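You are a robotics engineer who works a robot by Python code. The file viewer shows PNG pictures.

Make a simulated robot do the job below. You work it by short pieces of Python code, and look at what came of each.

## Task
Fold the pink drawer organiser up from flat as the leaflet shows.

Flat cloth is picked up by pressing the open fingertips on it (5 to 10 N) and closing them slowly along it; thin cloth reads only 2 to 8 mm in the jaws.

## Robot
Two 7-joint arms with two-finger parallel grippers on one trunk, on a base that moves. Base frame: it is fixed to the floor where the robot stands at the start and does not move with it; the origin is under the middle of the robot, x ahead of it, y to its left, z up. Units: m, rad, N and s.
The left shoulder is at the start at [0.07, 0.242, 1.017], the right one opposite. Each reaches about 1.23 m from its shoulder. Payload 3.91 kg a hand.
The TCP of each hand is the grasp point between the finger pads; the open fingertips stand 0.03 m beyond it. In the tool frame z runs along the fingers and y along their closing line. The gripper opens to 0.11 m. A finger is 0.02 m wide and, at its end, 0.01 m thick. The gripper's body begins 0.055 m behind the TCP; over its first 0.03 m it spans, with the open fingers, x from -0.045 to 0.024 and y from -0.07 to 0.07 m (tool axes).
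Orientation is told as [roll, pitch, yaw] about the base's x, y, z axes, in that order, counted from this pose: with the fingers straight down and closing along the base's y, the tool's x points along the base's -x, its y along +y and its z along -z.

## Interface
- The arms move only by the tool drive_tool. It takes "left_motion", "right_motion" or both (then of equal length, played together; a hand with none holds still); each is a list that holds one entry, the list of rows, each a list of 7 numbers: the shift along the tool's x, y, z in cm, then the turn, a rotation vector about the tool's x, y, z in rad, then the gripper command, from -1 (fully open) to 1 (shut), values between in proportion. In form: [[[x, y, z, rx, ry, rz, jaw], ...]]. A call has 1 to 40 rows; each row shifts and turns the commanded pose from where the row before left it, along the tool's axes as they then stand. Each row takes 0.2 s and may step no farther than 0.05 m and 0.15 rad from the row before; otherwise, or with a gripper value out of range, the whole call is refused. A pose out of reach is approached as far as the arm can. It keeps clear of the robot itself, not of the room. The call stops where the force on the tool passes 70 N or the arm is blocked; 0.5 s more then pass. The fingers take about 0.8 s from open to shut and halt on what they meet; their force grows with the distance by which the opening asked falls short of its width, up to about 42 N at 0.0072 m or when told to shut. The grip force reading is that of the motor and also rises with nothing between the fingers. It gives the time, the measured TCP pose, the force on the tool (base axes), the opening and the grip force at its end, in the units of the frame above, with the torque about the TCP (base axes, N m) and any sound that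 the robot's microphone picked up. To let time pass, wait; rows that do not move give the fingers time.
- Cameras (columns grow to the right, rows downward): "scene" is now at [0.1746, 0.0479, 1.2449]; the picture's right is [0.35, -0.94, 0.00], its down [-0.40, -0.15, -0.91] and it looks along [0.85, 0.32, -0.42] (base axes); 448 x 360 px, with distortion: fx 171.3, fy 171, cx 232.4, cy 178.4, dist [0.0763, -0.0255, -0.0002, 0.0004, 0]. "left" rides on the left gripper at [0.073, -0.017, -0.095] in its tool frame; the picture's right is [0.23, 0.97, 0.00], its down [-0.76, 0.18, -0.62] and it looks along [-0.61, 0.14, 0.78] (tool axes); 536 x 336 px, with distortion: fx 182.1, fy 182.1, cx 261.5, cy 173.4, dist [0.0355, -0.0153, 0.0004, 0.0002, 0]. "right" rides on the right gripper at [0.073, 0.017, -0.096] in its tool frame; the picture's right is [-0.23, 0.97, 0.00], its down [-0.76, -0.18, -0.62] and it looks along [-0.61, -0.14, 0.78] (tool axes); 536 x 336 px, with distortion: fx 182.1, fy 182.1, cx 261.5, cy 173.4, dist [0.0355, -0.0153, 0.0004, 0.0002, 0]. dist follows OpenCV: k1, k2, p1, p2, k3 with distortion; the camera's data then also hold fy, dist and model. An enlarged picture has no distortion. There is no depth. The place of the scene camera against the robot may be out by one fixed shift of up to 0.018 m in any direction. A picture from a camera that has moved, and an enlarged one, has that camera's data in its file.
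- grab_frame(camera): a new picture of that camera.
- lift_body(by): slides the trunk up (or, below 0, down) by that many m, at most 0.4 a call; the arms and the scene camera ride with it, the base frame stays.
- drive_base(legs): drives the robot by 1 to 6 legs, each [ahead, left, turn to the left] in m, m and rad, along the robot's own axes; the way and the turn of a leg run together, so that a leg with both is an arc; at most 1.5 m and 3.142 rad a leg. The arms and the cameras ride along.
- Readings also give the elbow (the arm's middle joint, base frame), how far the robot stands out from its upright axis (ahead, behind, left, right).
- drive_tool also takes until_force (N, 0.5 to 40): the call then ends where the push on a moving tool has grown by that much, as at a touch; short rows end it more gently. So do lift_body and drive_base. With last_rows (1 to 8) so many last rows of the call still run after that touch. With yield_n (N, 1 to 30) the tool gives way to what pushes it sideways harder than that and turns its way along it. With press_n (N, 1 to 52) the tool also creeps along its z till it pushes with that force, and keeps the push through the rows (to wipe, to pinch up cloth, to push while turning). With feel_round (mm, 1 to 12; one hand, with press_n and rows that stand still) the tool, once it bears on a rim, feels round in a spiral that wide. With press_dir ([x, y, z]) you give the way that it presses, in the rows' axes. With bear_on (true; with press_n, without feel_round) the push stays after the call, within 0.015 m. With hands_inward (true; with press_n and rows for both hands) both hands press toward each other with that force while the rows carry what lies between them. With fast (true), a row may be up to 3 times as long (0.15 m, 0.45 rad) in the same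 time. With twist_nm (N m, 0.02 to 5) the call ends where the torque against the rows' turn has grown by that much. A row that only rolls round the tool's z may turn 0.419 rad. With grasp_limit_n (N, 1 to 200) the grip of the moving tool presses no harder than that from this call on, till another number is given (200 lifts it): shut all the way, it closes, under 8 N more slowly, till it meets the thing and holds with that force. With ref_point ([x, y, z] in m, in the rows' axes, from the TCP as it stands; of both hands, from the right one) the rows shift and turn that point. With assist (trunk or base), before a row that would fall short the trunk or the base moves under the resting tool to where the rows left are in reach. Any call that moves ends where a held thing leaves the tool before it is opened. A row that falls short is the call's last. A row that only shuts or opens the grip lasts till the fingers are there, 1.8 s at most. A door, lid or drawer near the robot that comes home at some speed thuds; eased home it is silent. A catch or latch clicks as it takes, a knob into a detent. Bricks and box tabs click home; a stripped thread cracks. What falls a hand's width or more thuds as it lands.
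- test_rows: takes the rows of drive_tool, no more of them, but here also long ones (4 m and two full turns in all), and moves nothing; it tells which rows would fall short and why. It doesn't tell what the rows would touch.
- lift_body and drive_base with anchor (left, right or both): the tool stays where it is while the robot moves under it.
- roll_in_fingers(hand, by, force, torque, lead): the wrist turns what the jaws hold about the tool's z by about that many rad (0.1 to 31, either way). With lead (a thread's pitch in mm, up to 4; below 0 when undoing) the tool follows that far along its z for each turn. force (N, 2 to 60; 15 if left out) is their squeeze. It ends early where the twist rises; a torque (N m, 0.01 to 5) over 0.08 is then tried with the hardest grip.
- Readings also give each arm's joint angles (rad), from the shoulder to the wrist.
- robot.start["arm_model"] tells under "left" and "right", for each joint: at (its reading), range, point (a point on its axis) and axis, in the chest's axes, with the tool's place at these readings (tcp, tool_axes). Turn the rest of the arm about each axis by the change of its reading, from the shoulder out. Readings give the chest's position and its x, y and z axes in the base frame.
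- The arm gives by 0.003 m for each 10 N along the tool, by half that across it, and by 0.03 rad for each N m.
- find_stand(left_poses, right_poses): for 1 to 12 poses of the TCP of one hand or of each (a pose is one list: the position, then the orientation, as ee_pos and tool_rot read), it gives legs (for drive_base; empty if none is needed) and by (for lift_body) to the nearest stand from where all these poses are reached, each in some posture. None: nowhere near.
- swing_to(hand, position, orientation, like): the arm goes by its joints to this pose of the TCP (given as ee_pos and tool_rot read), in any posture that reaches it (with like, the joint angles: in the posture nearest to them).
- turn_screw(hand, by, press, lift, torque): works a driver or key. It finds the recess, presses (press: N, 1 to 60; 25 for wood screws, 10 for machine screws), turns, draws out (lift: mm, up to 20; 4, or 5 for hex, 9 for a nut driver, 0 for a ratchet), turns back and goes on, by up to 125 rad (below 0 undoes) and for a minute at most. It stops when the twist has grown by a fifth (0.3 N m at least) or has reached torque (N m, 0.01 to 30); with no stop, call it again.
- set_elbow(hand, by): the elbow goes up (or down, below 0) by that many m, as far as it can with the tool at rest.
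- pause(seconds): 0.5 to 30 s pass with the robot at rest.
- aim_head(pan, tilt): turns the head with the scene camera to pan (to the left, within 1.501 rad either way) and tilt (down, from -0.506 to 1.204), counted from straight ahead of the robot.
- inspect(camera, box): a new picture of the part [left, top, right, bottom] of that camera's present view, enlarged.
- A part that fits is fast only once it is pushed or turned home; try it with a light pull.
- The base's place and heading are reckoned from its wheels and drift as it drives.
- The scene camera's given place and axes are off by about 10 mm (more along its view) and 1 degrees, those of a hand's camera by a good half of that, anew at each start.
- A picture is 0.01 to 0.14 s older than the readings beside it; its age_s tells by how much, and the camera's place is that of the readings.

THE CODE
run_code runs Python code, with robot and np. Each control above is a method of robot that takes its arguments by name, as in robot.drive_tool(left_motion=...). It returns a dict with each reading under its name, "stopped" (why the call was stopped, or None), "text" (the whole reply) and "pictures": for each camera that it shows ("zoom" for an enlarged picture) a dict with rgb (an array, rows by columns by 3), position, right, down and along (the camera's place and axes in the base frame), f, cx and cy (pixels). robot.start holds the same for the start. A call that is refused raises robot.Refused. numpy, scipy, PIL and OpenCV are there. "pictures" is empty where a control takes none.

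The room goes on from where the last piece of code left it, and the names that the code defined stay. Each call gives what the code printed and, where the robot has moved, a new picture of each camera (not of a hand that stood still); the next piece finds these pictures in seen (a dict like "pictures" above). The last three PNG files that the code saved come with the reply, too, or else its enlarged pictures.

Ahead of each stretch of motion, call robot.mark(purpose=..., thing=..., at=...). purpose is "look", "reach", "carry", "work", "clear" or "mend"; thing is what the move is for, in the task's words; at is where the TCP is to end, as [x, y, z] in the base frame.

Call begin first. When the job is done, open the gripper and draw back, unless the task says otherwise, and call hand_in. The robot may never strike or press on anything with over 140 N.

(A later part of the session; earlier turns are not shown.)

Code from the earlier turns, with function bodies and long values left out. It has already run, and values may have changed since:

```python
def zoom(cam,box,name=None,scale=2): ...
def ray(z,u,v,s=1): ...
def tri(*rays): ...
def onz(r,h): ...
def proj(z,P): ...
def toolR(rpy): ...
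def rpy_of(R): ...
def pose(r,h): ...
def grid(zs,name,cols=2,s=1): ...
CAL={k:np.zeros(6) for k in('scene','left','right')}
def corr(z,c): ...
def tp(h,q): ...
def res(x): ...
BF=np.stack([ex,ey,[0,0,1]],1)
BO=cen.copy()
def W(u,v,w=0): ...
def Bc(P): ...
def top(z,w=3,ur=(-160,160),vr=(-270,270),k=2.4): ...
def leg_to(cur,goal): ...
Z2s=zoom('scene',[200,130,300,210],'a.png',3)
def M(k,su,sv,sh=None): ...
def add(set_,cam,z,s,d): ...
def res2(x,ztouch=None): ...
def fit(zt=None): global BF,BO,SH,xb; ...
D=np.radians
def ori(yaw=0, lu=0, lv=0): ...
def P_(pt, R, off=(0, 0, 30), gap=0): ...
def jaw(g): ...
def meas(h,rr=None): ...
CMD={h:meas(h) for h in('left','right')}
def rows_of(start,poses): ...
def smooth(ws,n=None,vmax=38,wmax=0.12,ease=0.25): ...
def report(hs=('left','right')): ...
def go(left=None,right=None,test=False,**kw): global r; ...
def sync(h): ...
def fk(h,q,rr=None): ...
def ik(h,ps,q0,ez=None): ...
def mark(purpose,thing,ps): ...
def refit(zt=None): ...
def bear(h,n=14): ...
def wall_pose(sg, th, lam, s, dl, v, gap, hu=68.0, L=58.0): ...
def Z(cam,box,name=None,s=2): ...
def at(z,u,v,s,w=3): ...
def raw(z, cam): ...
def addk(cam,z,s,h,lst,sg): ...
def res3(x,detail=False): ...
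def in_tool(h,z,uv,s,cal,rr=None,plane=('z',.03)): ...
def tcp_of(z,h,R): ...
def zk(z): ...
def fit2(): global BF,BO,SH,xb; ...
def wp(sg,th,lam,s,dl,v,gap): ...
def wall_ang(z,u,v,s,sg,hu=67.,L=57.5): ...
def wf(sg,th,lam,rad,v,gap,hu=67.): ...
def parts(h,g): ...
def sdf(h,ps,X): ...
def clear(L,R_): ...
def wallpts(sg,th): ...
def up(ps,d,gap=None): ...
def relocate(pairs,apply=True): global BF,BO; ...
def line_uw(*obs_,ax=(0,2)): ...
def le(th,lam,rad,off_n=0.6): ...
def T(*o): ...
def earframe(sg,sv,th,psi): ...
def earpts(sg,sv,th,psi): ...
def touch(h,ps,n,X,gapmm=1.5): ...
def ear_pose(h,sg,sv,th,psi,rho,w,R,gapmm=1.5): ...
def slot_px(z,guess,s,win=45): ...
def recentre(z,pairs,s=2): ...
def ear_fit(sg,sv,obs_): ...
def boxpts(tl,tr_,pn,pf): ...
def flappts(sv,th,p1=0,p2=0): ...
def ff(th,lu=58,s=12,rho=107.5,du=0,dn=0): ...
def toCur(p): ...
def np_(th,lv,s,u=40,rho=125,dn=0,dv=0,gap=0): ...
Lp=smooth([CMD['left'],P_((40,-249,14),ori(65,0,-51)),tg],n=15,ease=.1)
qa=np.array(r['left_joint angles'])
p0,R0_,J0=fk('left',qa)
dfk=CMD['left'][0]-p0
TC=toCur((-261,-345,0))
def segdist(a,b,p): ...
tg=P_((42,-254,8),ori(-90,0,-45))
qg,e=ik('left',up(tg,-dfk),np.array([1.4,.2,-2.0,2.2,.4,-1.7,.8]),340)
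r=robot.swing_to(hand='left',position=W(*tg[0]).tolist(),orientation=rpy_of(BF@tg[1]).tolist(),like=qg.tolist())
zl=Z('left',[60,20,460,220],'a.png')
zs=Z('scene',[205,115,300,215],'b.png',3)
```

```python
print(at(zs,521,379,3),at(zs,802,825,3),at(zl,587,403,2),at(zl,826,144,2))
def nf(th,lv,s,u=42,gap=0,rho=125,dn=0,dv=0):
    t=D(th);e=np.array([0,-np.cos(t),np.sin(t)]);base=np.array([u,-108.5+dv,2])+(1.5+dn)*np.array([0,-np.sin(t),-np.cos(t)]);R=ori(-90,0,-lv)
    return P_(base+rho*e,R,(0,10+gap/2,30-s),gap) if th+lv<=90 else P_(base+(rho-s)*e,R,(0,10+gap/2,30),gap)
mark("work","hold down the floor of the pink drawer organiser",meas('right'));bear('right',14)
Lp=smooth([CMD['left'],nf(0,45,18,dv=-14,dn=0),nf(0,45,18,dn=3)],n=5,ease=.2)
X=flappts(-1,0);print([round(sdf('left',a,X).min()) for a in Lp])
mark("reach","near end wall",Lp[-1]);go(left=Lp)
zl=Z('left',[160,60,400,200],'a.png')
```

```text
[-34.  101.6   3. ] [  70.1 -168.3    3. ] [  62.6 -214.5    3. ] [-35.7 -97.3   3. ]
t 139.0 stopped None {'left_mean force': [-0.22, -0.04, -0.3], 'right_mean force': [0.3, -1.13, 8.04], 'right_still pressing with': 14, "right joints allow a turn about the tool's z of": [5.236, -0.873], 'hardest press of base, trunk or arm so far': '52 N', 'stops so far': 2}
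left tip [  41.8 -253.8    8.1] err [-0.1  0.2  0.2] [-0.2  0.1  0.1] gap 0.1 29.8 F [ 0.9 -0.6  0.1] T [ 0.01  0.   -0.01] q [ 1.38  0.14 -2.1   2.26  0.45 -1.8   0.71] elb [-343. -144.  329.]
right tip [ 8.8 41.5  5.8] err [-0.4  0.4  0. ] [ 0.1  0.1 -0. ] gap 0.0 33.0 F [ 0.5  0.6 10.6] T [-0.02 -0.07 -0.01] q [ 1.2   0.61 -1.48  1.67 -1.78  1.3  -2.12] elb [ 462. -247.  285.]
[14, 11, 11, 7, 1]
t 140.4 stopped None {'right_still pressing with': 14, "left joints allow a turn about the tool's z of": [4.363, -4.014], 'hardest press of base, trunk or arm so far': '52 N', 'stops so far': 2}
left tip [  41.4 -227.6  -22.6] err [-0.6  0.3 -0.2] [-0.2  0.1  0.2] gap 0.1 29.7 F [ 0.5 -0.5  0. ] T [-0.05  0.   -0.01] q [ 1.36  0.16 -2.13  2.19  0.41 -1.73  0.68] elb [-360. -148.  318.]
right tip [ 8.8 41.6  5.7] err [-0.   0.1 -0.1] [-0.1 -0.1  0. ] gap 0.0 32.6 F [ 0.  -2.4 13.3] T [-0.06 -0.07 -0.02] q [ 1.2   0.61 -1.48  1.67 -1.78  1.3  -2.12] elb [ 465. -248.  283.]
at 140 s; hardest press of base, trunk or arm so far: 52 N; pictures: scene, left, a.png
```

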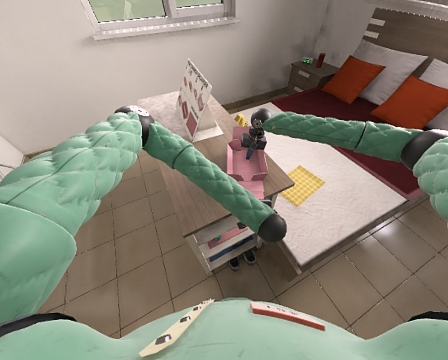

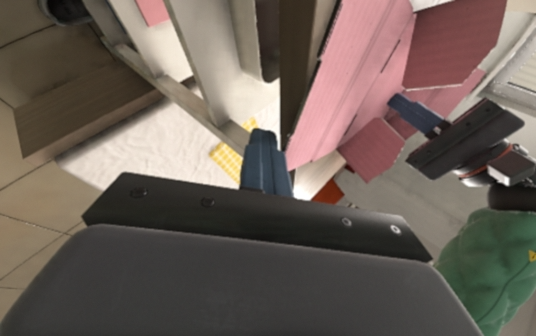

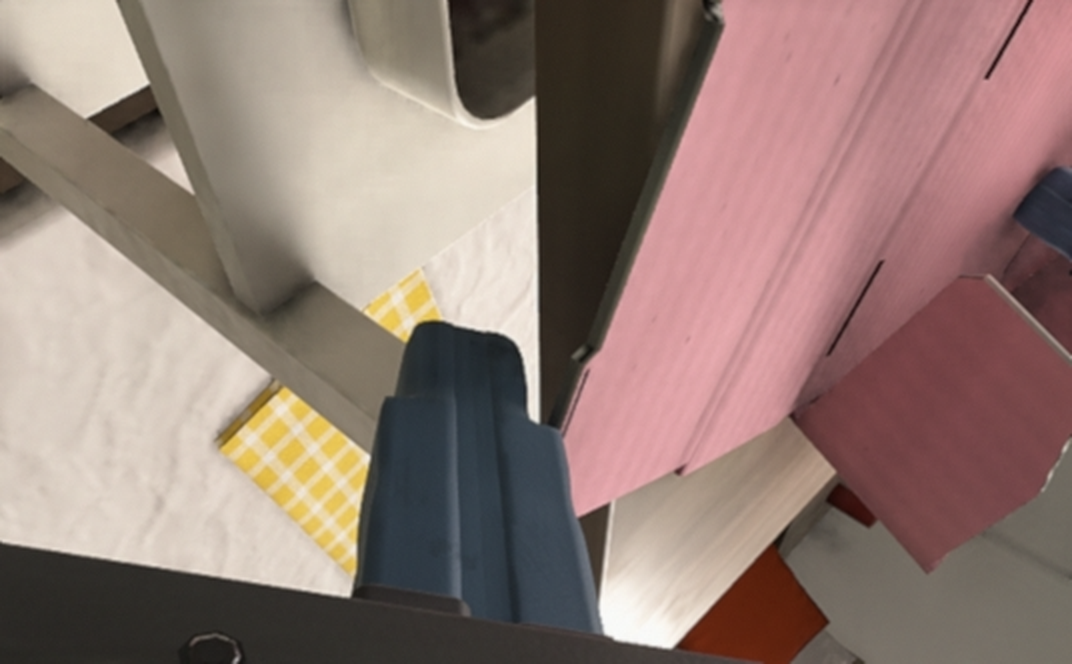

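```python
rise=[nf(th,lv,18,u,g) for th,lv,u,g in((1.5,45,42,0),(5,45,42,0),(11,45,42,0),(19,45,42,0),(28,44,42,4),(37,43,41,11),(46,42,39,18),(55,39,35,26),(64,36,30,33),(73,32,26,39),(81,29,22,42),(88,27,20,42),(92,25,20,42))]
Rn=meas('right');cl=[clear(a,Rn) for a in rise];print(cl)
mark("work","fold up the near end wall",rise[-1])
if min(cl)>10: go(left=rise+[rise[-1]]*2)
zl=Z('left',[100,0,500,240],'a.png');zs=Z('scene',[205,115,300,215],'b.png',3);zr=Z('right',[0,0,536,280],'c.png')
```

```text
[185, 183, 178, 172, 163, 151, 133, 116, 99, 82, 67, 55, 47]
t 143.4 stopped None {'left_mean force': [0.48, -1.08, -0.48], 'right_mean force': [0.18, -2.27, 13.62], 'right_still pressing with': 14, "left joints allow a turn about the tool's z of": [3.84, -3.316], 'hardest press of base, trunk or arm so far': '52 N', 'stops so far': 2}
left tip [  19.7 -134.    96.6] err [-0.3  0.3  0.7] [ 0.1 -0.1 -0.2] gap 42.1 0.1 F [ 1.4 -1.3 -0.6] T [-0.04 -0.02 -0.02] q [ 1.53  0.37 -1.85  2.15  0.94 -1.48  0.32] elb [-461. -150.  415.]
right tip [ 8.8 41.7  5.7] err [-0.   0.2 -0.1] [-0.1 -0.  -0. ] gap 0.0 33.1 F [ 0.6 -1.6 14. ] T [-0.03 -0.05  0.02] q [ 1.2   0.61 -1.47  1.67 -1.78  1.3  -2.12] elb [ 466. -251.  280.]
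at 143 s; hardest press of base, trunk or arm so far: 52 N; pictures: scene, left, a.png, b.png, c.png
```

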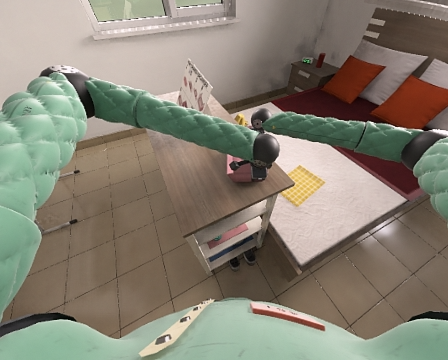

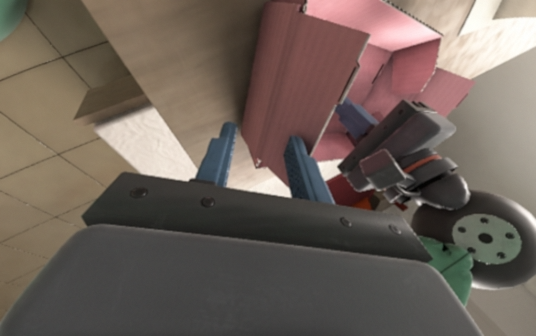

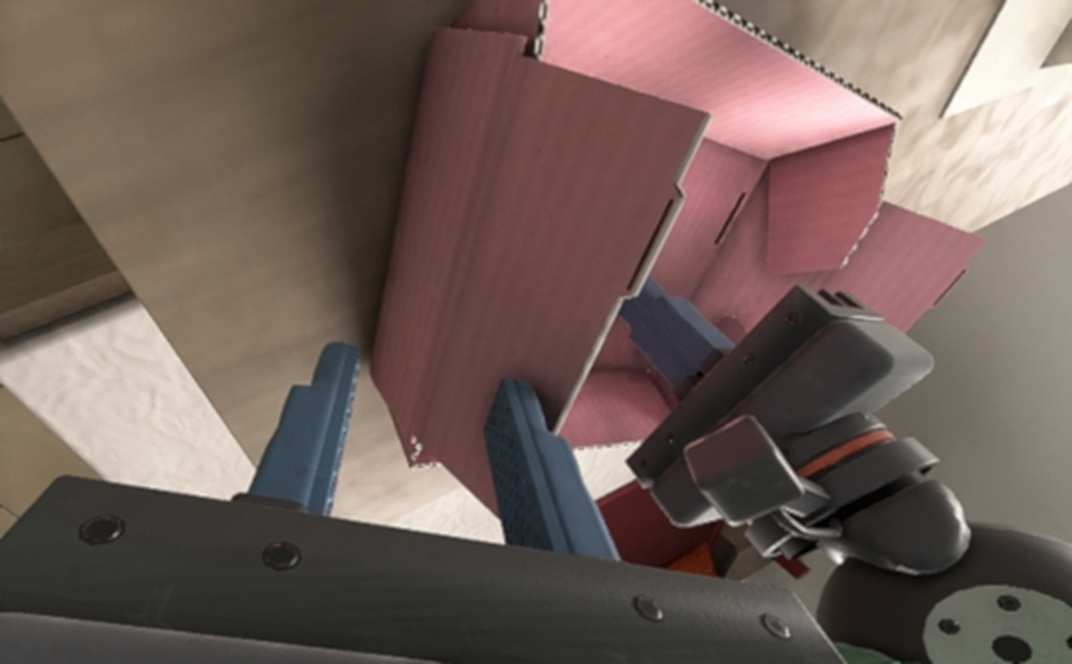

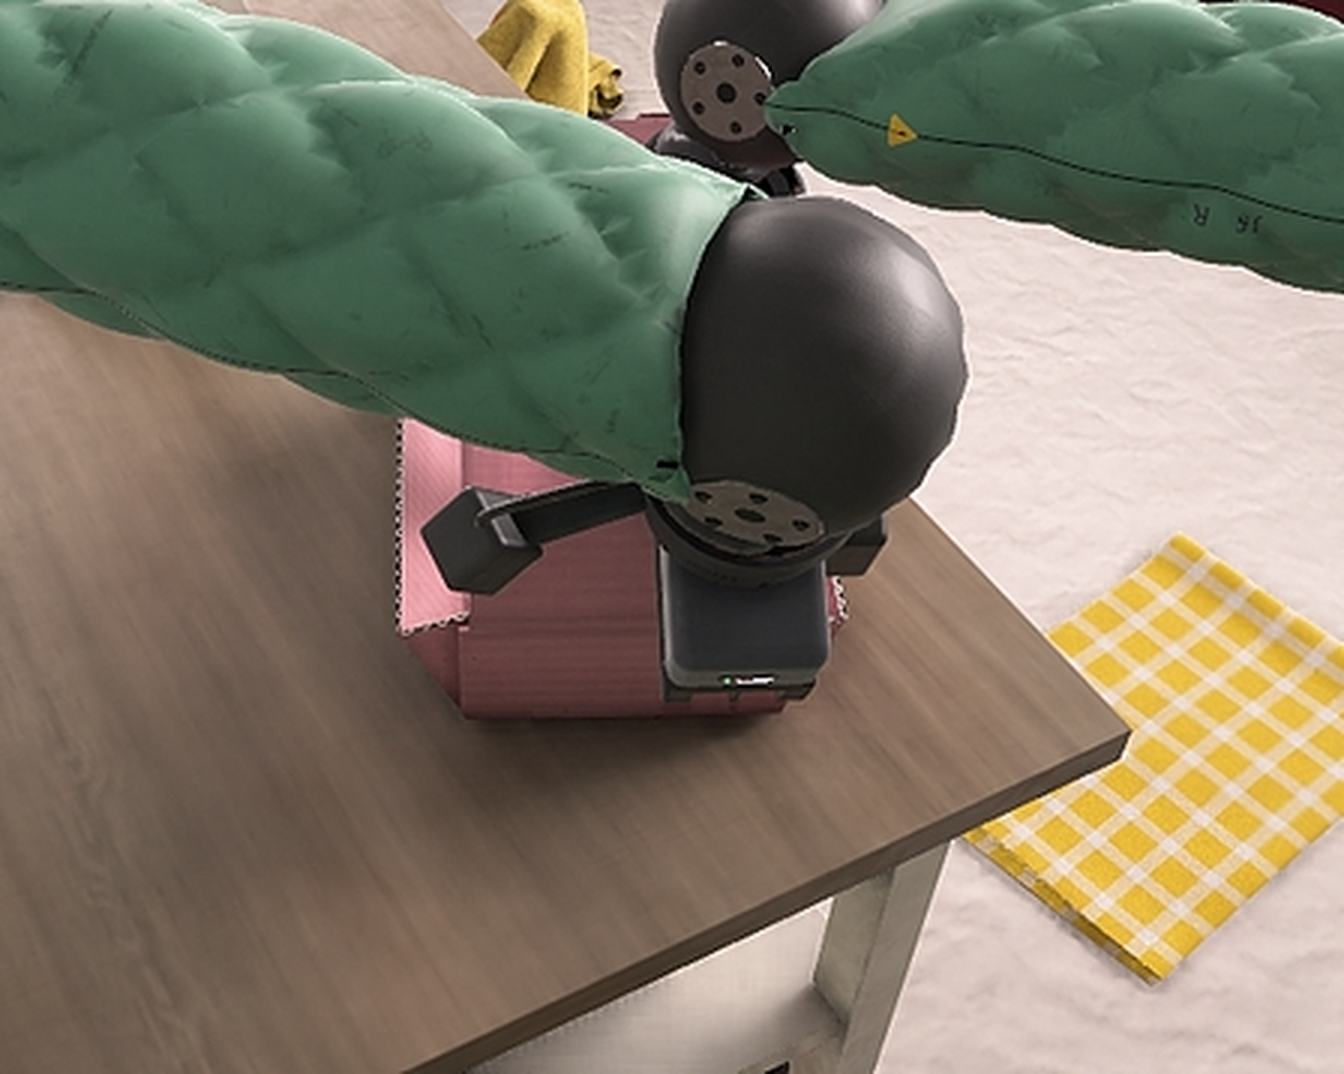

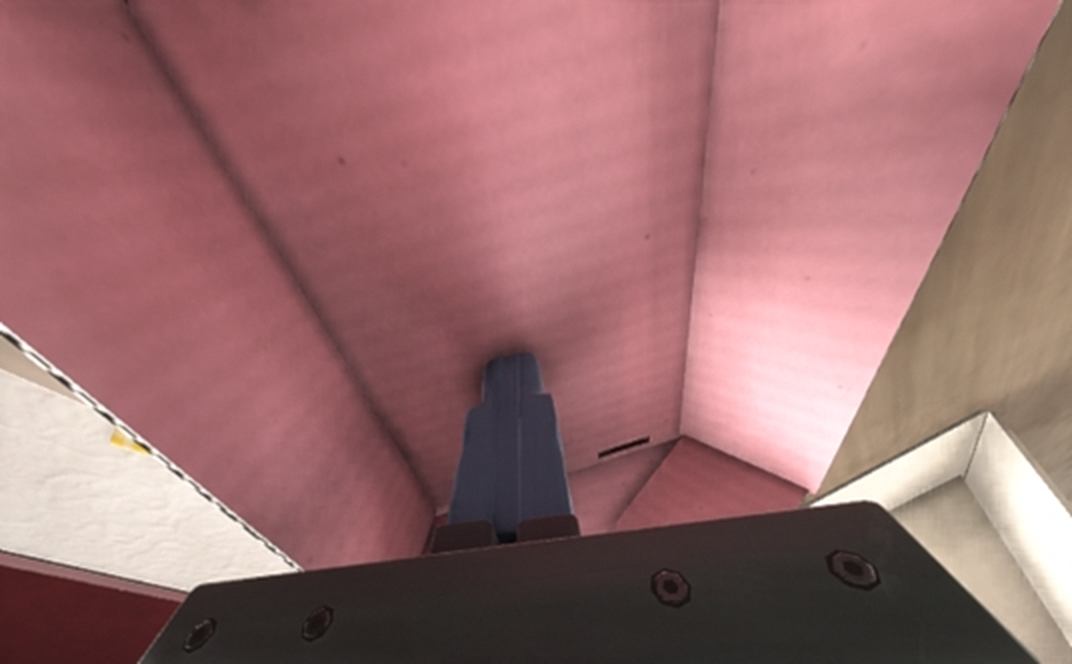

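```python
ease_=[nf(th,lv,18,20,42) for th,lv in((88,26),(79,28),(69,30),(62,32),(59,33))]
mark("work","near end wall",ease_[-1]);go(left=ease_)
m=meas('right');CMD['right']=(m[0]+[0,0.5,-5],m[1],0);R1=up(CMD['right'],(0,0,11))
OV=ori(0,0,3)
Rp=[up(CMD['right'],(0,0,4))]+smooth([R1,P_((4,58,62),ori(0,6,1),gap=45),P_((-2,95,78),OV,gap=88),P_((-3,115,74),OV,gap=96)],n=9,ease=.15)
X=np.vstack([flappts(1,55),boxpts(67,72,79,73)]);print([round(sdf('right',a,X).min()) for a in Rp])
mark("reach","far ears",Rp[-1]);go(right=Rp)
zr=Z('right',[100,20,440,230],'a.png');zl=Z('left',[330,0,536,140],'b.png')
```

```text
t 144.8 stopped None {'right_still pressing with': 14, "left joints allow a turn about the tool's z of": [3.491, -4.014], 'hardest press of base, trunk or arm so far': '52 N', 'stops so far': 2}
left tip [  21.  -190.5   76.9] err [1.  0.4 0.9] [ 0.  -0.  -0.1] gap 42.1 0.1 F [-0.6 -0.2  0.1] T [ 0.01 -0.01  0.03] q [ 1.49  0.31 -1.93  2.26  0.74 -1.6   0.5 ] elb [-433. -144.  397.]
right tip [ 8.7 41.8  5.7] err [-0.   0.3 -0.1] [-0.1 -0.  -0. ] gap 0.0 32.6 F [ 0.4 -1.8 13.8] T [-0.06 -0.05  0.01] q [ 1.2   0.61 -1.47  1.67 -1.78  1.3  -2.12] elb [ 466. -251.  280.]
[18, 33, 49, 49, 47, 43, 33, 22, 11, 9]
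t 147.2 stopped None {"right joints allow a turn about the tool's z of": [5.236, -0.698], 'hardest press of base, trunk or arm so far': '52 N', 'stops so far': 2}
left tip [  20.2 -189.6   77.2] err [0.2 1.2 1.2] [ 0.  -0.  -0.1] gap 42.1 0.1 F [ 0.1 -0.3 -0.1] T [-0.01 -0.    0.02] q [ 1.5   0.31 -1.93  2.26  0.74 -1.6   0.5 ] elb [-431. -145.  395.]
right tip [ -0.9 113.1  73. ] err [ 2.1 -1.9 -1. ] [0.  0.  0.1] gap 96.4 0.0 F [ 0.7 -0.7 -0.1] T [0.01 0.   0.02] q [ 1.34  0.46 -1.5   1.47 -1.74  1.54 -2.16] elb [ 395. -193.  341.]
at 147 s; hardest press of base, trunk or arm so far: 52 N; pictures: scene, right, left, a.png, b.png
```

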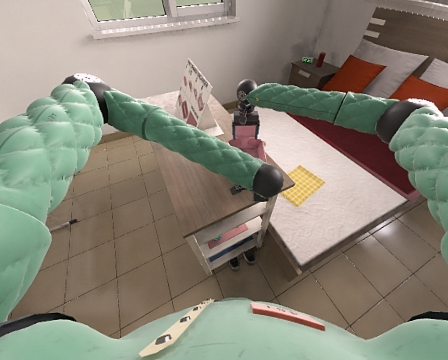

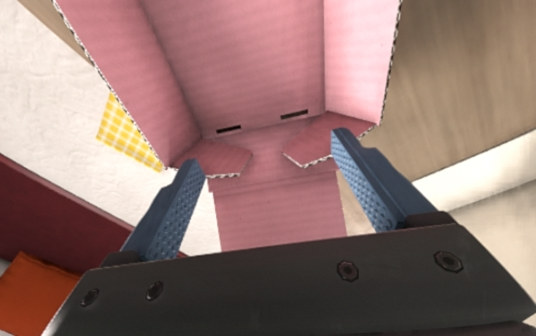

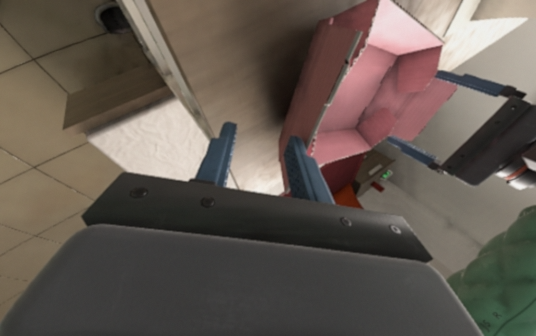

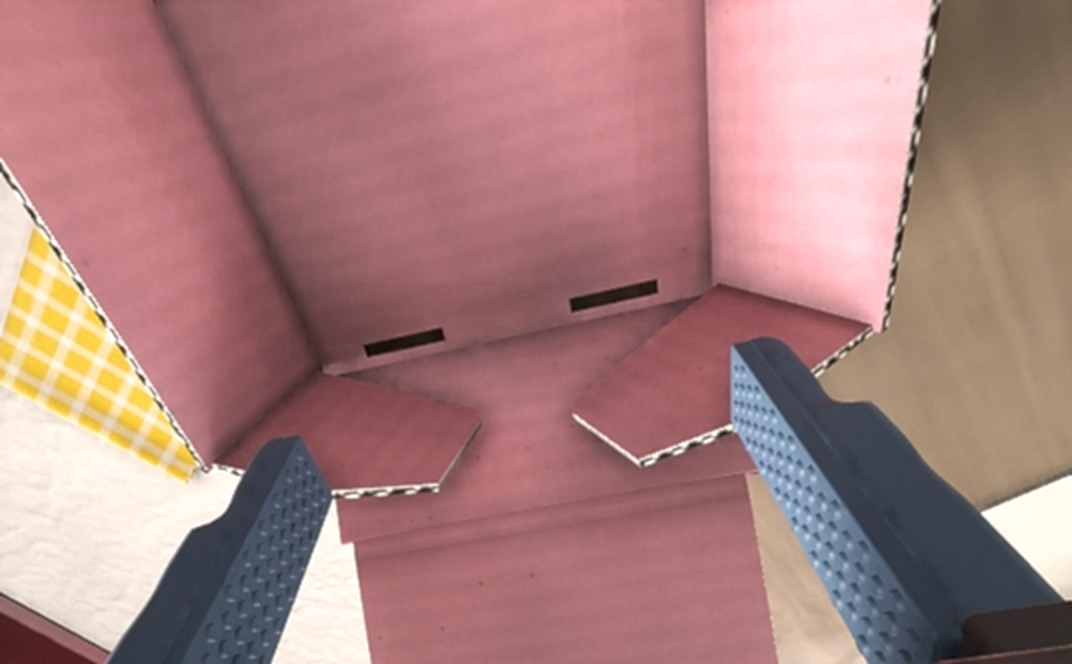

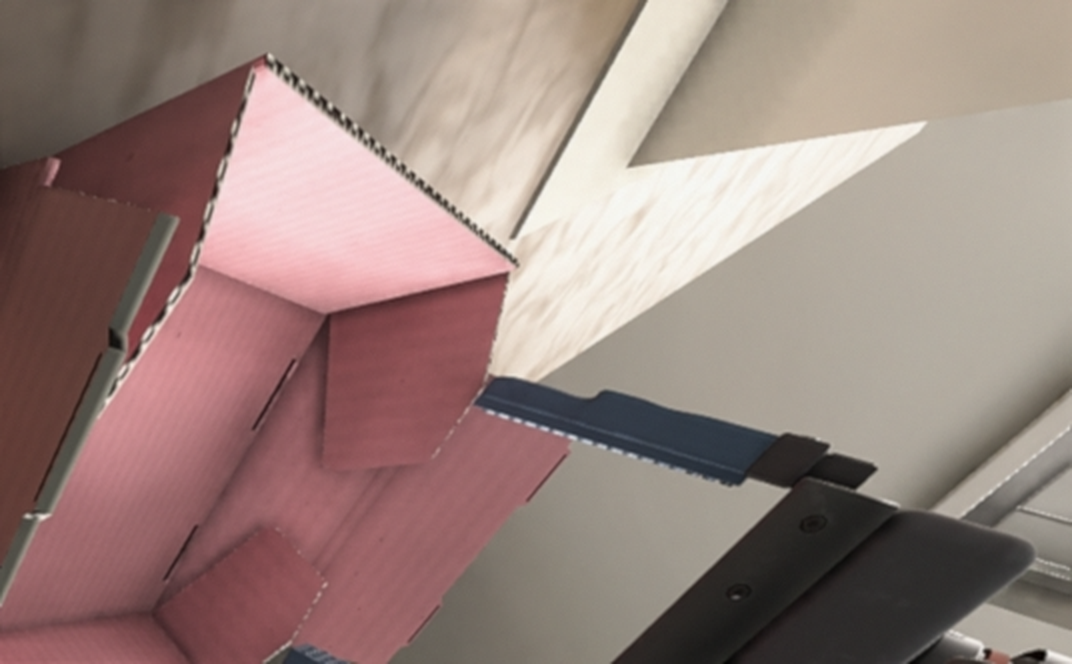

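```python
def cam_fix(z,pairs,s=2,wsig=1.0):
    A=[np.array([[0,0,.3/wsig]])];B=[np.zeros(1)]
    for uv,m in pairs:
        p,d=ray(z,*uv,s);p=Bc(p);d=BF.T@d;Mx=np.eye(3)-np.outer(d,d);A.append(Mx);B.append(Mx@(np.array(m,float)-p))
    t=np.linalg.lstsq(np.vstack(A),np.concatenate(B),rcond=None)[0];o=dict(z);o['position']=z['position']+BF@t/1000;print('cam shift',t.round(1));return o
def true_pose(h,z):
    m=meas(h);return (Bc(tcp_of(raw(z,h),h,BF@m[1])),m[1],m[2])
z=cam_fix(zr,[((365,351),(49,102,3.3)),((444,334),(21,102,3.3)),((570,305),(-21,102,3.3)),((658,286),(-49,102,3.3))])
tpz=true_pose('right',z);print('true tip',(tpz[0]+tpz[1]@[0,0,30]).round(1))
eRf=ear_fit(1,1,[(z,204,470,2,(0,57.5)),(z,438,488,2,(62.5,39)),(z,481,424,2,(62.5,5))]);eLf=ear_fit(-1,1,[(z,885,329,2,(0,57.5)),(z,641,463,2,(62.5,39)),(z,573,414,2,(62.5,5))]);print(eRf,eLf)
def corner(sg,sv,th,ps): o,a,e,n=earframe(sg,sv,th,ps);return o+37*a+53.3*e
print(corner(1,1,*eRf[0]),corner(-1,1,*eLf[0]),corner(1,1,90,88))
```

```text
cam shift [-1.4 -9.5  0.2]
true tip [ -3.1 103.9  73.6]
(array([70.9, 71.2]), 0.9) (array([64.3, 71.1]), 1.3)
[ 51.3429 117.4238  63.8269] [-58.5717 117.4849  65.2077] [ 30.0225 106.7913  55.3   ]
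at 147 s; hardest press of base, trunk or arm so far: 52 N; pictures: none, as the robot has not moved
```

```python
pa=at(zr,153,0,2,3.3);pb=at(zr,706,0,2,3.3);pc=at(zr,322,362,2,3.3);pd=at(zr,712,275,2,3.3);print(pa,pb,pc,pd)
mid=(pa+pb)/2
relocate([(at(zr,*uv,2,3.3),m) for uv,m in [((365,351),(49,102)),((444,334),(21,102)),((570,305),(-21,102)),((658,286),(-49,102))]]+[(mid,(0,mid[1]-9.5))])
tpz=true_pose('right',zr);print('true tip',(tpz[0]+tpz[1]@[0,0,30]).round(1));report()
print(wall_ang(zl,268,56,2,-1),wall_ang(zl,517,264,2,-1))
```

```text
[68.  13.3  3.3] [-64.9  44.5   3.3] [ 66.  111.8   3.3] [-64.1 111.8   3.3]
shift [1.5 9.4] turn deg 0.03 res [[0.2, 0.1], [-0.1, -0.1], [0.1, 0.1], [-0.1, -0.1], [-0.1, -0.1]]
true tip [ -3.2 104.   73.4]
t 147.2 stopped None {"right joints allow a turn about the tool's z of": [5.236, -0.698], 'hardest press of base, trunk or arm so far': '52 N', 'stops so far': 2}
left tip [  18.7 -199.1   77.2] err [0.2 1.2 1.2] [ 0.  -0.  -0.1] gap 42.1 0.1 F [ 0.1 -0.3 -0.1] T [-0.01 -0.    0.02] q [ 1.5   0.31 -1.93  2.26  0.74 -1.6   0.5 ] elb [-432. -154.  395.]
right tip [ -2.3 103.7  73. ] err [ 2.1 -1.9 -1. ] [0.  0.  0.1] gap 96.4 0.0 F [ 0.7 -0.7 -0.1] T [0.01 0.   0.02] q [ 1.34  0.46 -1.5   1.47 -1.74  1.54 -2.16] elb [ 393. -203.  341.]
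(60.2, -89) (64.3, 106)
at 147 s; hardest press of base, trunk or arm so far: 52 N; pictures: none, as the robot has not moved
```

```python
CMD['right']=P_((-3.1,104,73.4),OV,gap=96)
def press_pose(t,dl):
    a=corner(1,1,70.9+t*(90-70.9),71+t*17);b=corner(-1,1,64.3+t*(90-64.3),71+t*17);m=(a+b)/2
    return P_(m-[0,0,dl],OV,gap=a[0]-b[0]-7)
Rp=smooth([CMD['right'],press_pose(0,-5),press_pose(0,0)],n=4,ease=.1)+[press_pose(0,2),press_pose(0,3.3)]+[press_pose(t,3.3) for t in np.linspace(0.09,1,11)]
mark("work","press the far ears down to hold the long walls upright",Rp[-1]);go(right=Rp+[Rp[-1]]*2)
zr=Z('right',[100,20,440,230],'a.png');zl=Z('left',[300,0,536,170],'b.png')
```

```text
t 151.1 stopped None {'left_mean force': [0.12, -0.68, -0.21], 'right_mean force': [-1.39, 3.05, 14.45], "right joints allow a turn about the tool's z of": [5.411, -0.698], 'hardest press of base, trunk or arm so far': '52 N', 'stops so far': 2}
left tip [  18.4 -199.3   77.2] err [-0.1  1.   1.2] [ 0.  -0.1 -0.1] gap 42.1 0.1 F [ 0.3 -0.5  0.2] T [ 0.    0.   -0.03] q [ 1.49  0.31 -1.93  2.26  0.74 -1.6   0.5 ] elb [-436. -155.  396.]
right tip [ -3.  108.5  58.2] err [-3.   1.5  6.2] [ 0.5 -0.  -0.3] gap 52.6 0.1 F [-2.2  1.7 14.2] T [ 0.06 -0.02 -0.01] q [ 1.33  0.46 -1.51  1.44 -1.75  1.52 -2.17] elb [ 384. -199.  332.]
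at 151 s; hardest press of base, trunk or arm so far: 52 N; pictures: scene, right, a.png, b.png
```

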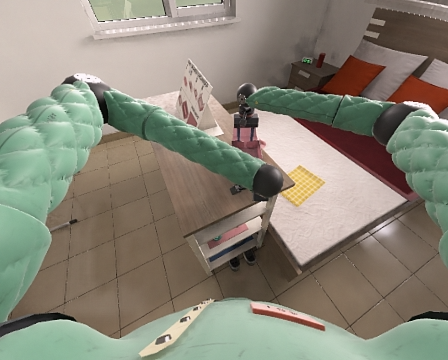

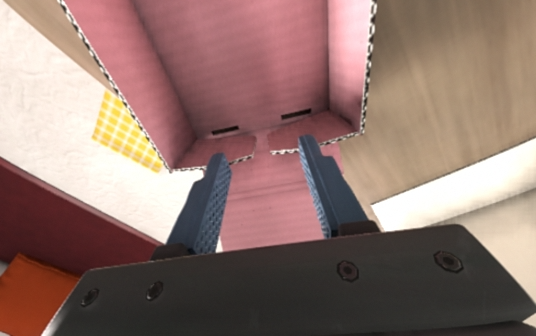

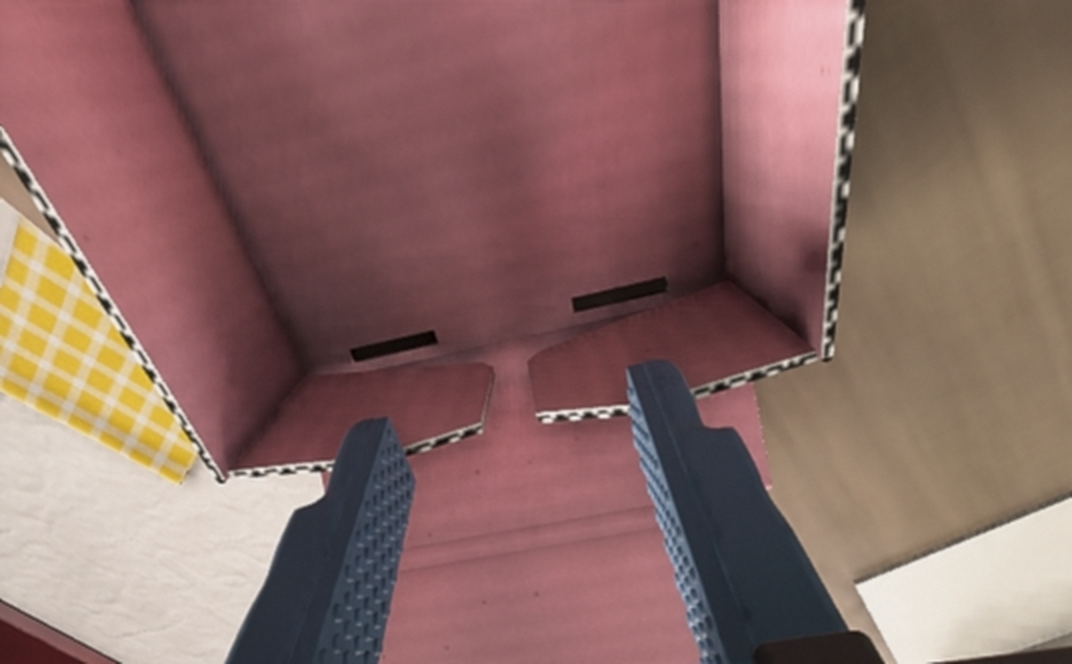

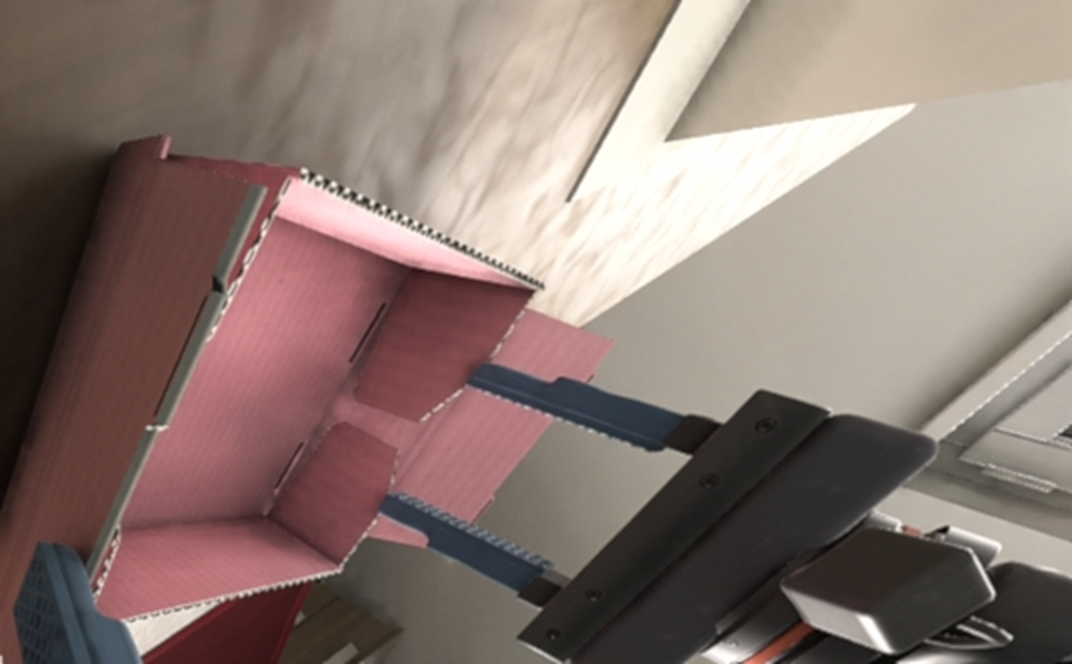

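```python
prs=[((351,356),(49,102,3.3)),((437,337),(21,102,3.3)),((573,305),(-21,102,3.3)),((667,284),(-49,102,3.3))]
print([at(zr,*uv,2,3.3) for uv,m in prs],at(zr,128,0,2,3.3),at(zr,719,0,2,3.3))
z=cam_fix(zr,prs)
print(ear_fit(1,1,[(z,221,481,2,(0,57.5)),(z,482,430,2,(62.5,39)),(z,492,372,2,(62.5,5))]),ear_fit(-1,1,[(z,828,358,2,(0,57.5)),(z,538,418,2,(62.5,39)),(z,529,362,2,(62.5,5))]))
print(T((zl,542,287,2),(zr,828,358,2)),T((zl,341,571,2),(zr,221,481,2)),T((zl,368,333,2),(zr,620,294,2)))
def on_u(z,u,v,s,uu): p,d=ray(z,u,v,s);p=Bc(p);d=BF.T@d;return (p+d*(uu-p[0])/d[0]).round(1)
zl2=Z('left',[220,0,420,200],'a.png');zs=Z('scene',[215,125,295,205],'b.png',3)
```

```text
[array([ 48.7, 103.8,   3.3]), array([ 20.7, 104. ,   3.3]), array([-21.1, 103.8,   3.3]), array([-48.4, 103.9,   3.3])] [65.  12.1  3.3] [-64.7  43.2   3.3]
cam shift [-0.1 -2.2  1. ]
(array([86.5, 82.2]), 0.6) (array([87.1, 82.3]), 0.3)
(array([-70.1, 108. ,  57.8]), np.float64(0.1)) (array([ 71.1, 107.9,  58.4]), np.float64(0.6)) (array([-35. , 103.8,   2.9]), np.float64(0.0))
at 151 s; hardest press of base, trunk or arm so far: 52 N; pictures: a.png, b.png
```

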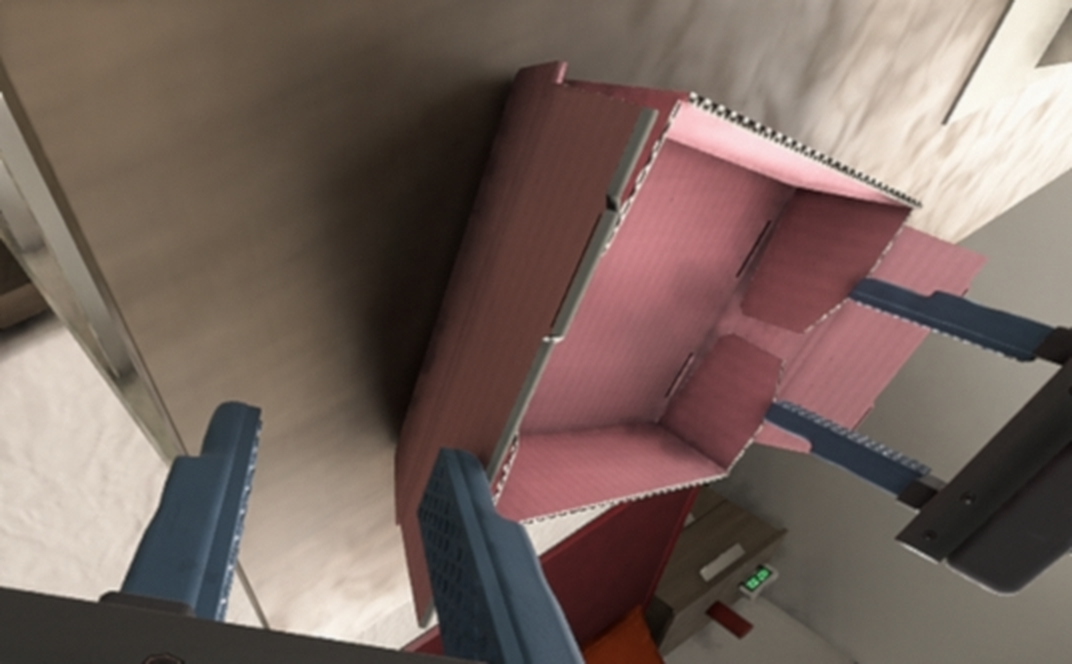

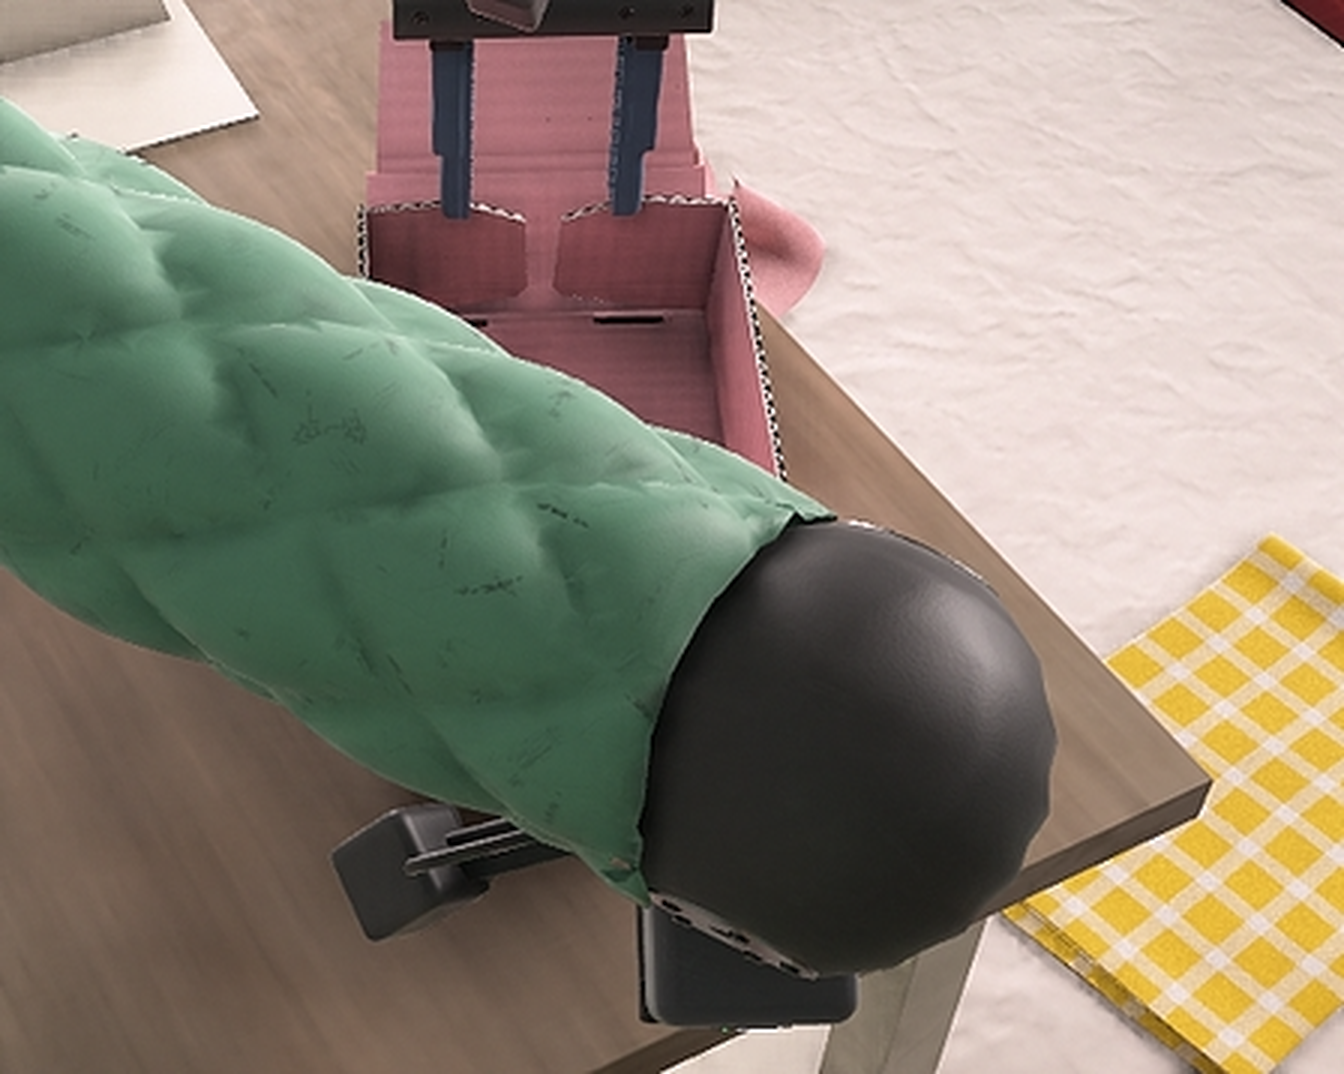

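```python
relocate([((49,104),(49,102)),((-49,104),(-49,102))])
CMD['left']=up(CMD['left'],(0,0.7,0.9))
def chain(phi,th=91.5,f1=0.5):
    dr=lambda a:np.array([-np.cos(D(a)),np.sin(D(a))])
    C1=np.array([0,2.3])+58.5*dr(th);a=90+phi;C2=C1+6*dr(th+(a-th)*f1)
    return C2,dr(a),np.array([-np.sin(D(a)),-np.cos(D(a))])
def roll(sv,phi,lam,gap,u,rho=43.5,th=91.5,dn=0):
    # sv -1: near end (yaw -90, +y finger leads); sv +1: far end (yaw -90, -y finger leads)
    C2,e,n=chain(phi,th);R=ori(-90,0,sv*lam);k=-sv
    if phi<=90+lam: q=C2+rho*e+(1.5+dn)*n;o=(0,k*(gap/2+10),30)
    else: q=C2+(rho-10)*e+(1.5+dn)*n;o=(0,k*gap/2,30)
    return P_((u,sv*(108.5-q[0]),q[1]),R,o,gap)
Lp=[nf(th,lv,s,18,g) for th,lv,s,g in((53.5,33,15,42),(56,32,17,44),(63,31,17,47),(72,29,17,50),(81,27,17,50),(88,26,17,50))]+[roll(-1,ph,lam,50,18) for ph,lam in((4,25),(11,25),(19,24),(27,23),(35,23),(42,22))]
print(np.array([(a[0]+a[1]@[0,10+a[2]/2,30]).round(1) for a in [CMD['left']]+Lp]).T)
mark("work","roll the near inner wall over the ears",roll(-1,180,0,9,18));go(left=Lp+[Lp[-1]]*2)
zl=Z('left',[160,0,480,220],'a.png');zs=Z('scene',[215,125,295,205],'b.png',3);zr=Z('right',[100,20,440,230],'c.png')
```

```text
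shift [0. 2.] turn deg 0.0 res [[0.0, 0.0], [0.0, 0.0]]
[[  18.5   18.    18.    18.    18.    18.    18.    18.    18.    18.    18.    18.    18. ]
 [-175.6 -175.9 -170.6 -158.9 -143.3 -126.9 -113.8 -105.1  -99.5  -93.2  -87.1  -81.4  -76.8]
 [  93.8   89.    90.4   97.5  104.3  108.4  109.9  110.3  109.7  108.3  106.   103.    99.7]]
t 154.0 stopped None {'left_mean force': [-1.43, -2.62, 0.51], 'right_mean force': [-0.63, 2.29, 15.19], "left joints allow a turn about the tool's z of": [3.665, -3.491], 'hardest press of base, trunk or arm so far': '52 N', 'stops so far': 2}
left tip [  18.8 -109.8   86.7] err [ 1.  -0.6  0.1] [-0.1  0.2  0.3] gap 50.0 0.1 F [-0.1 -3.4  1. ] T [-0.03 -0.    0.02] q [ 1.53  0.37 -1.84  2.06  1.02 -1.42  0.23] elb [-466. -168.  417.]
right tip [ -2.8 106.3  58.1] err [-2.8  1.3  6.1] [ 0.5 -0.1 -0.3] gap 52.6 0.0 F [-0.5  2.5 14.6] T [ 0.09 -0.09  0.01] q [ 1.34  0.46 -1.51  1.44 -1.75  1.52 -2.16] elb [ 389. -201.  327.]
at 154 s; hardest press of base, trunk or arm so far: 52 N; pictures: scene, left, a.png, b.png, c.png
```

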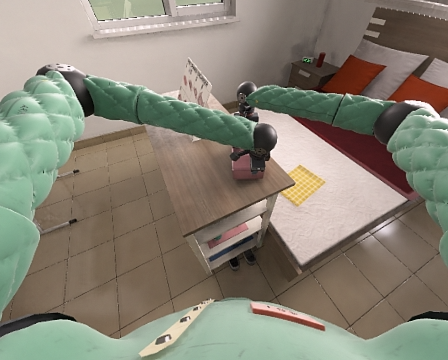

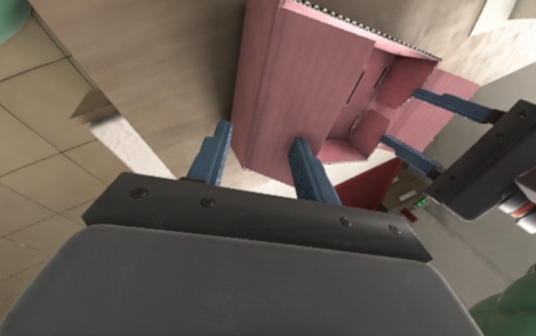

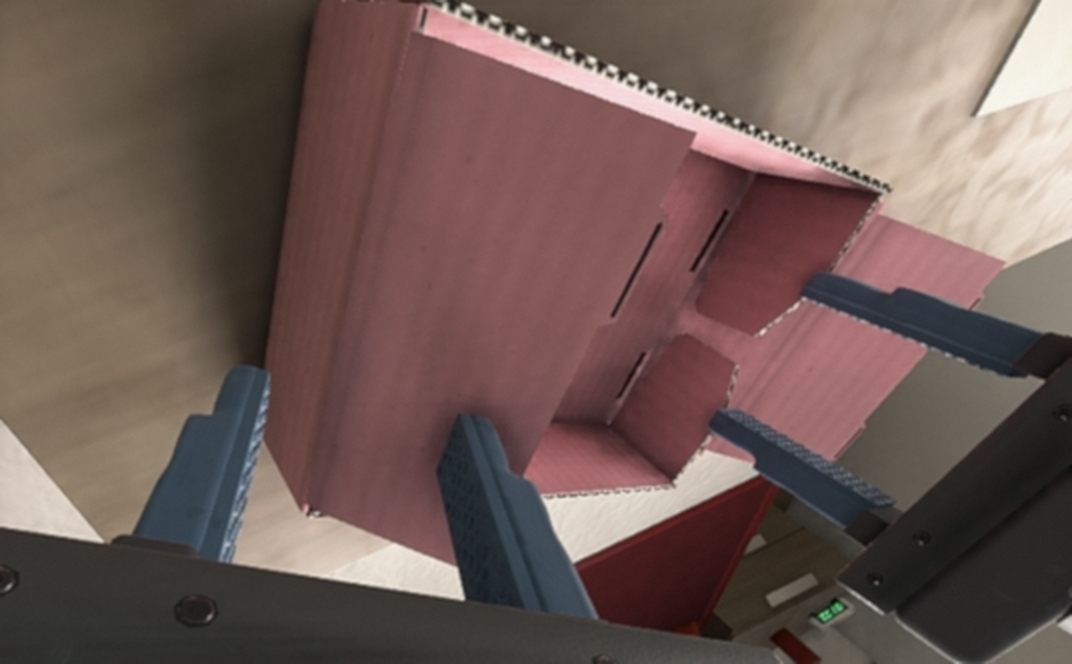

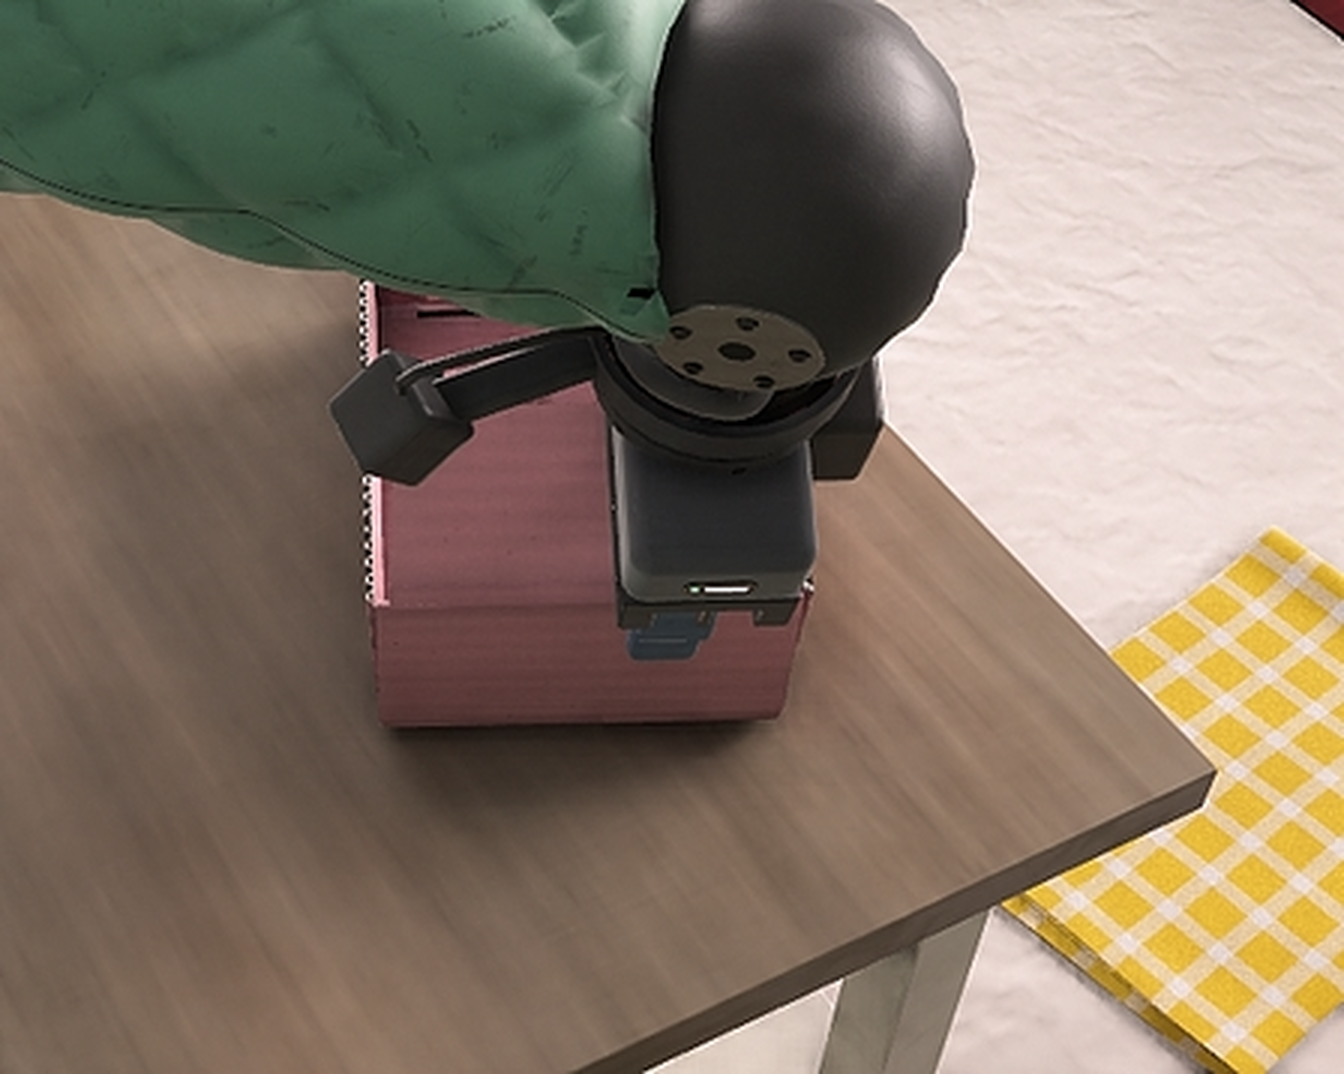

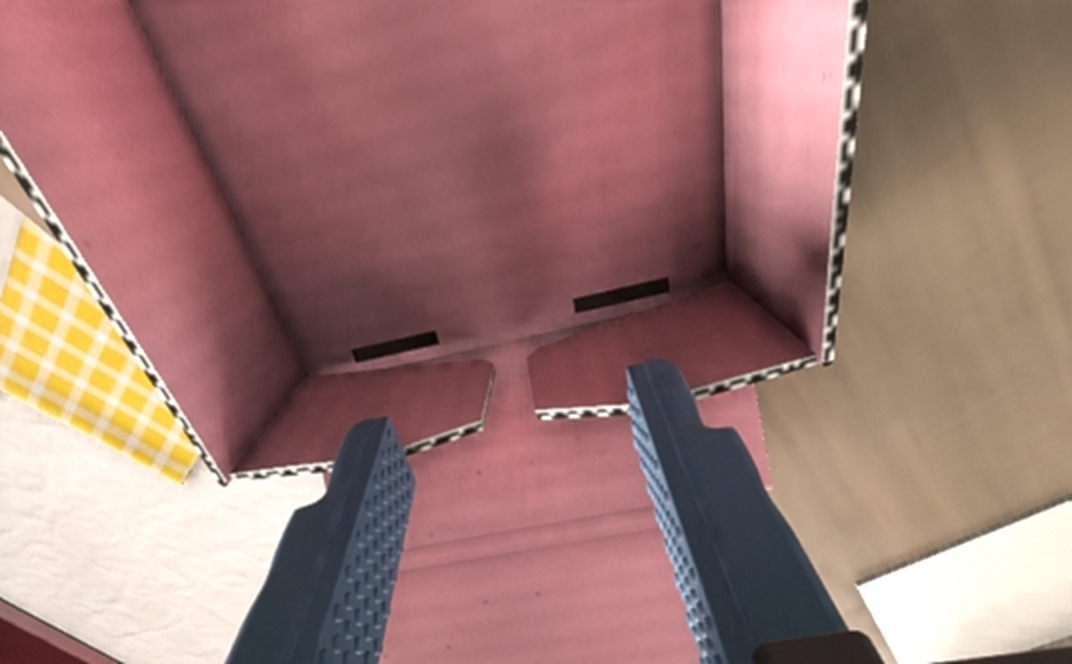

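```python
print('C1 corners',T((zl,415,6,2),(zs,374,607,3)),T((zl,305,512,2),(zs,812,597,3)),'edge',on_u(zl,696,132,2,-60.7),'C1',on_u(zl,416,31,2,-64.5))
print('base',at(zs,382,724,3,1.5),at(zs,781,716,3,1.5),at(zl,318,3,2,2),at(zl,268,350,2,2),'slots',at(zr,396,347,2,3.3),at(zr,621,295,2,3.3),at(zs,1214,770,3,0.3))
tl=true_pose('left',zl);print(tl[0]+tl[1]@[0,35,30],tl[0]+tl[1]@[0,-25,30])
```

```text
C1 corners (array([ -67.4, -109.6,   63.5]), np.float64(0.0)) (array([  73.4, -104.7,   57.8]), np.float64(0.6)) edge [-60.7 -67.5 109.1] C1 [ -64.5 -104.1   55.4]
base [ -65.7 -107.5    1.5] [  70.1 -107.5    1.5] [ -67.2 -109.6    2. ] [  35.4 -109.5    2. ] slots [ 35.1 102.1   3.3] [-34.7 101.9   3.3] [ 211.2 -133.4    0.3]
[ 17.8011 -77.2994 100.4765] [  17.9905 -132.952    78.0543]
at 154 s; hardest press of base, trunk or arm so far: 52 N; pictures: none, as the robot has not moved
```

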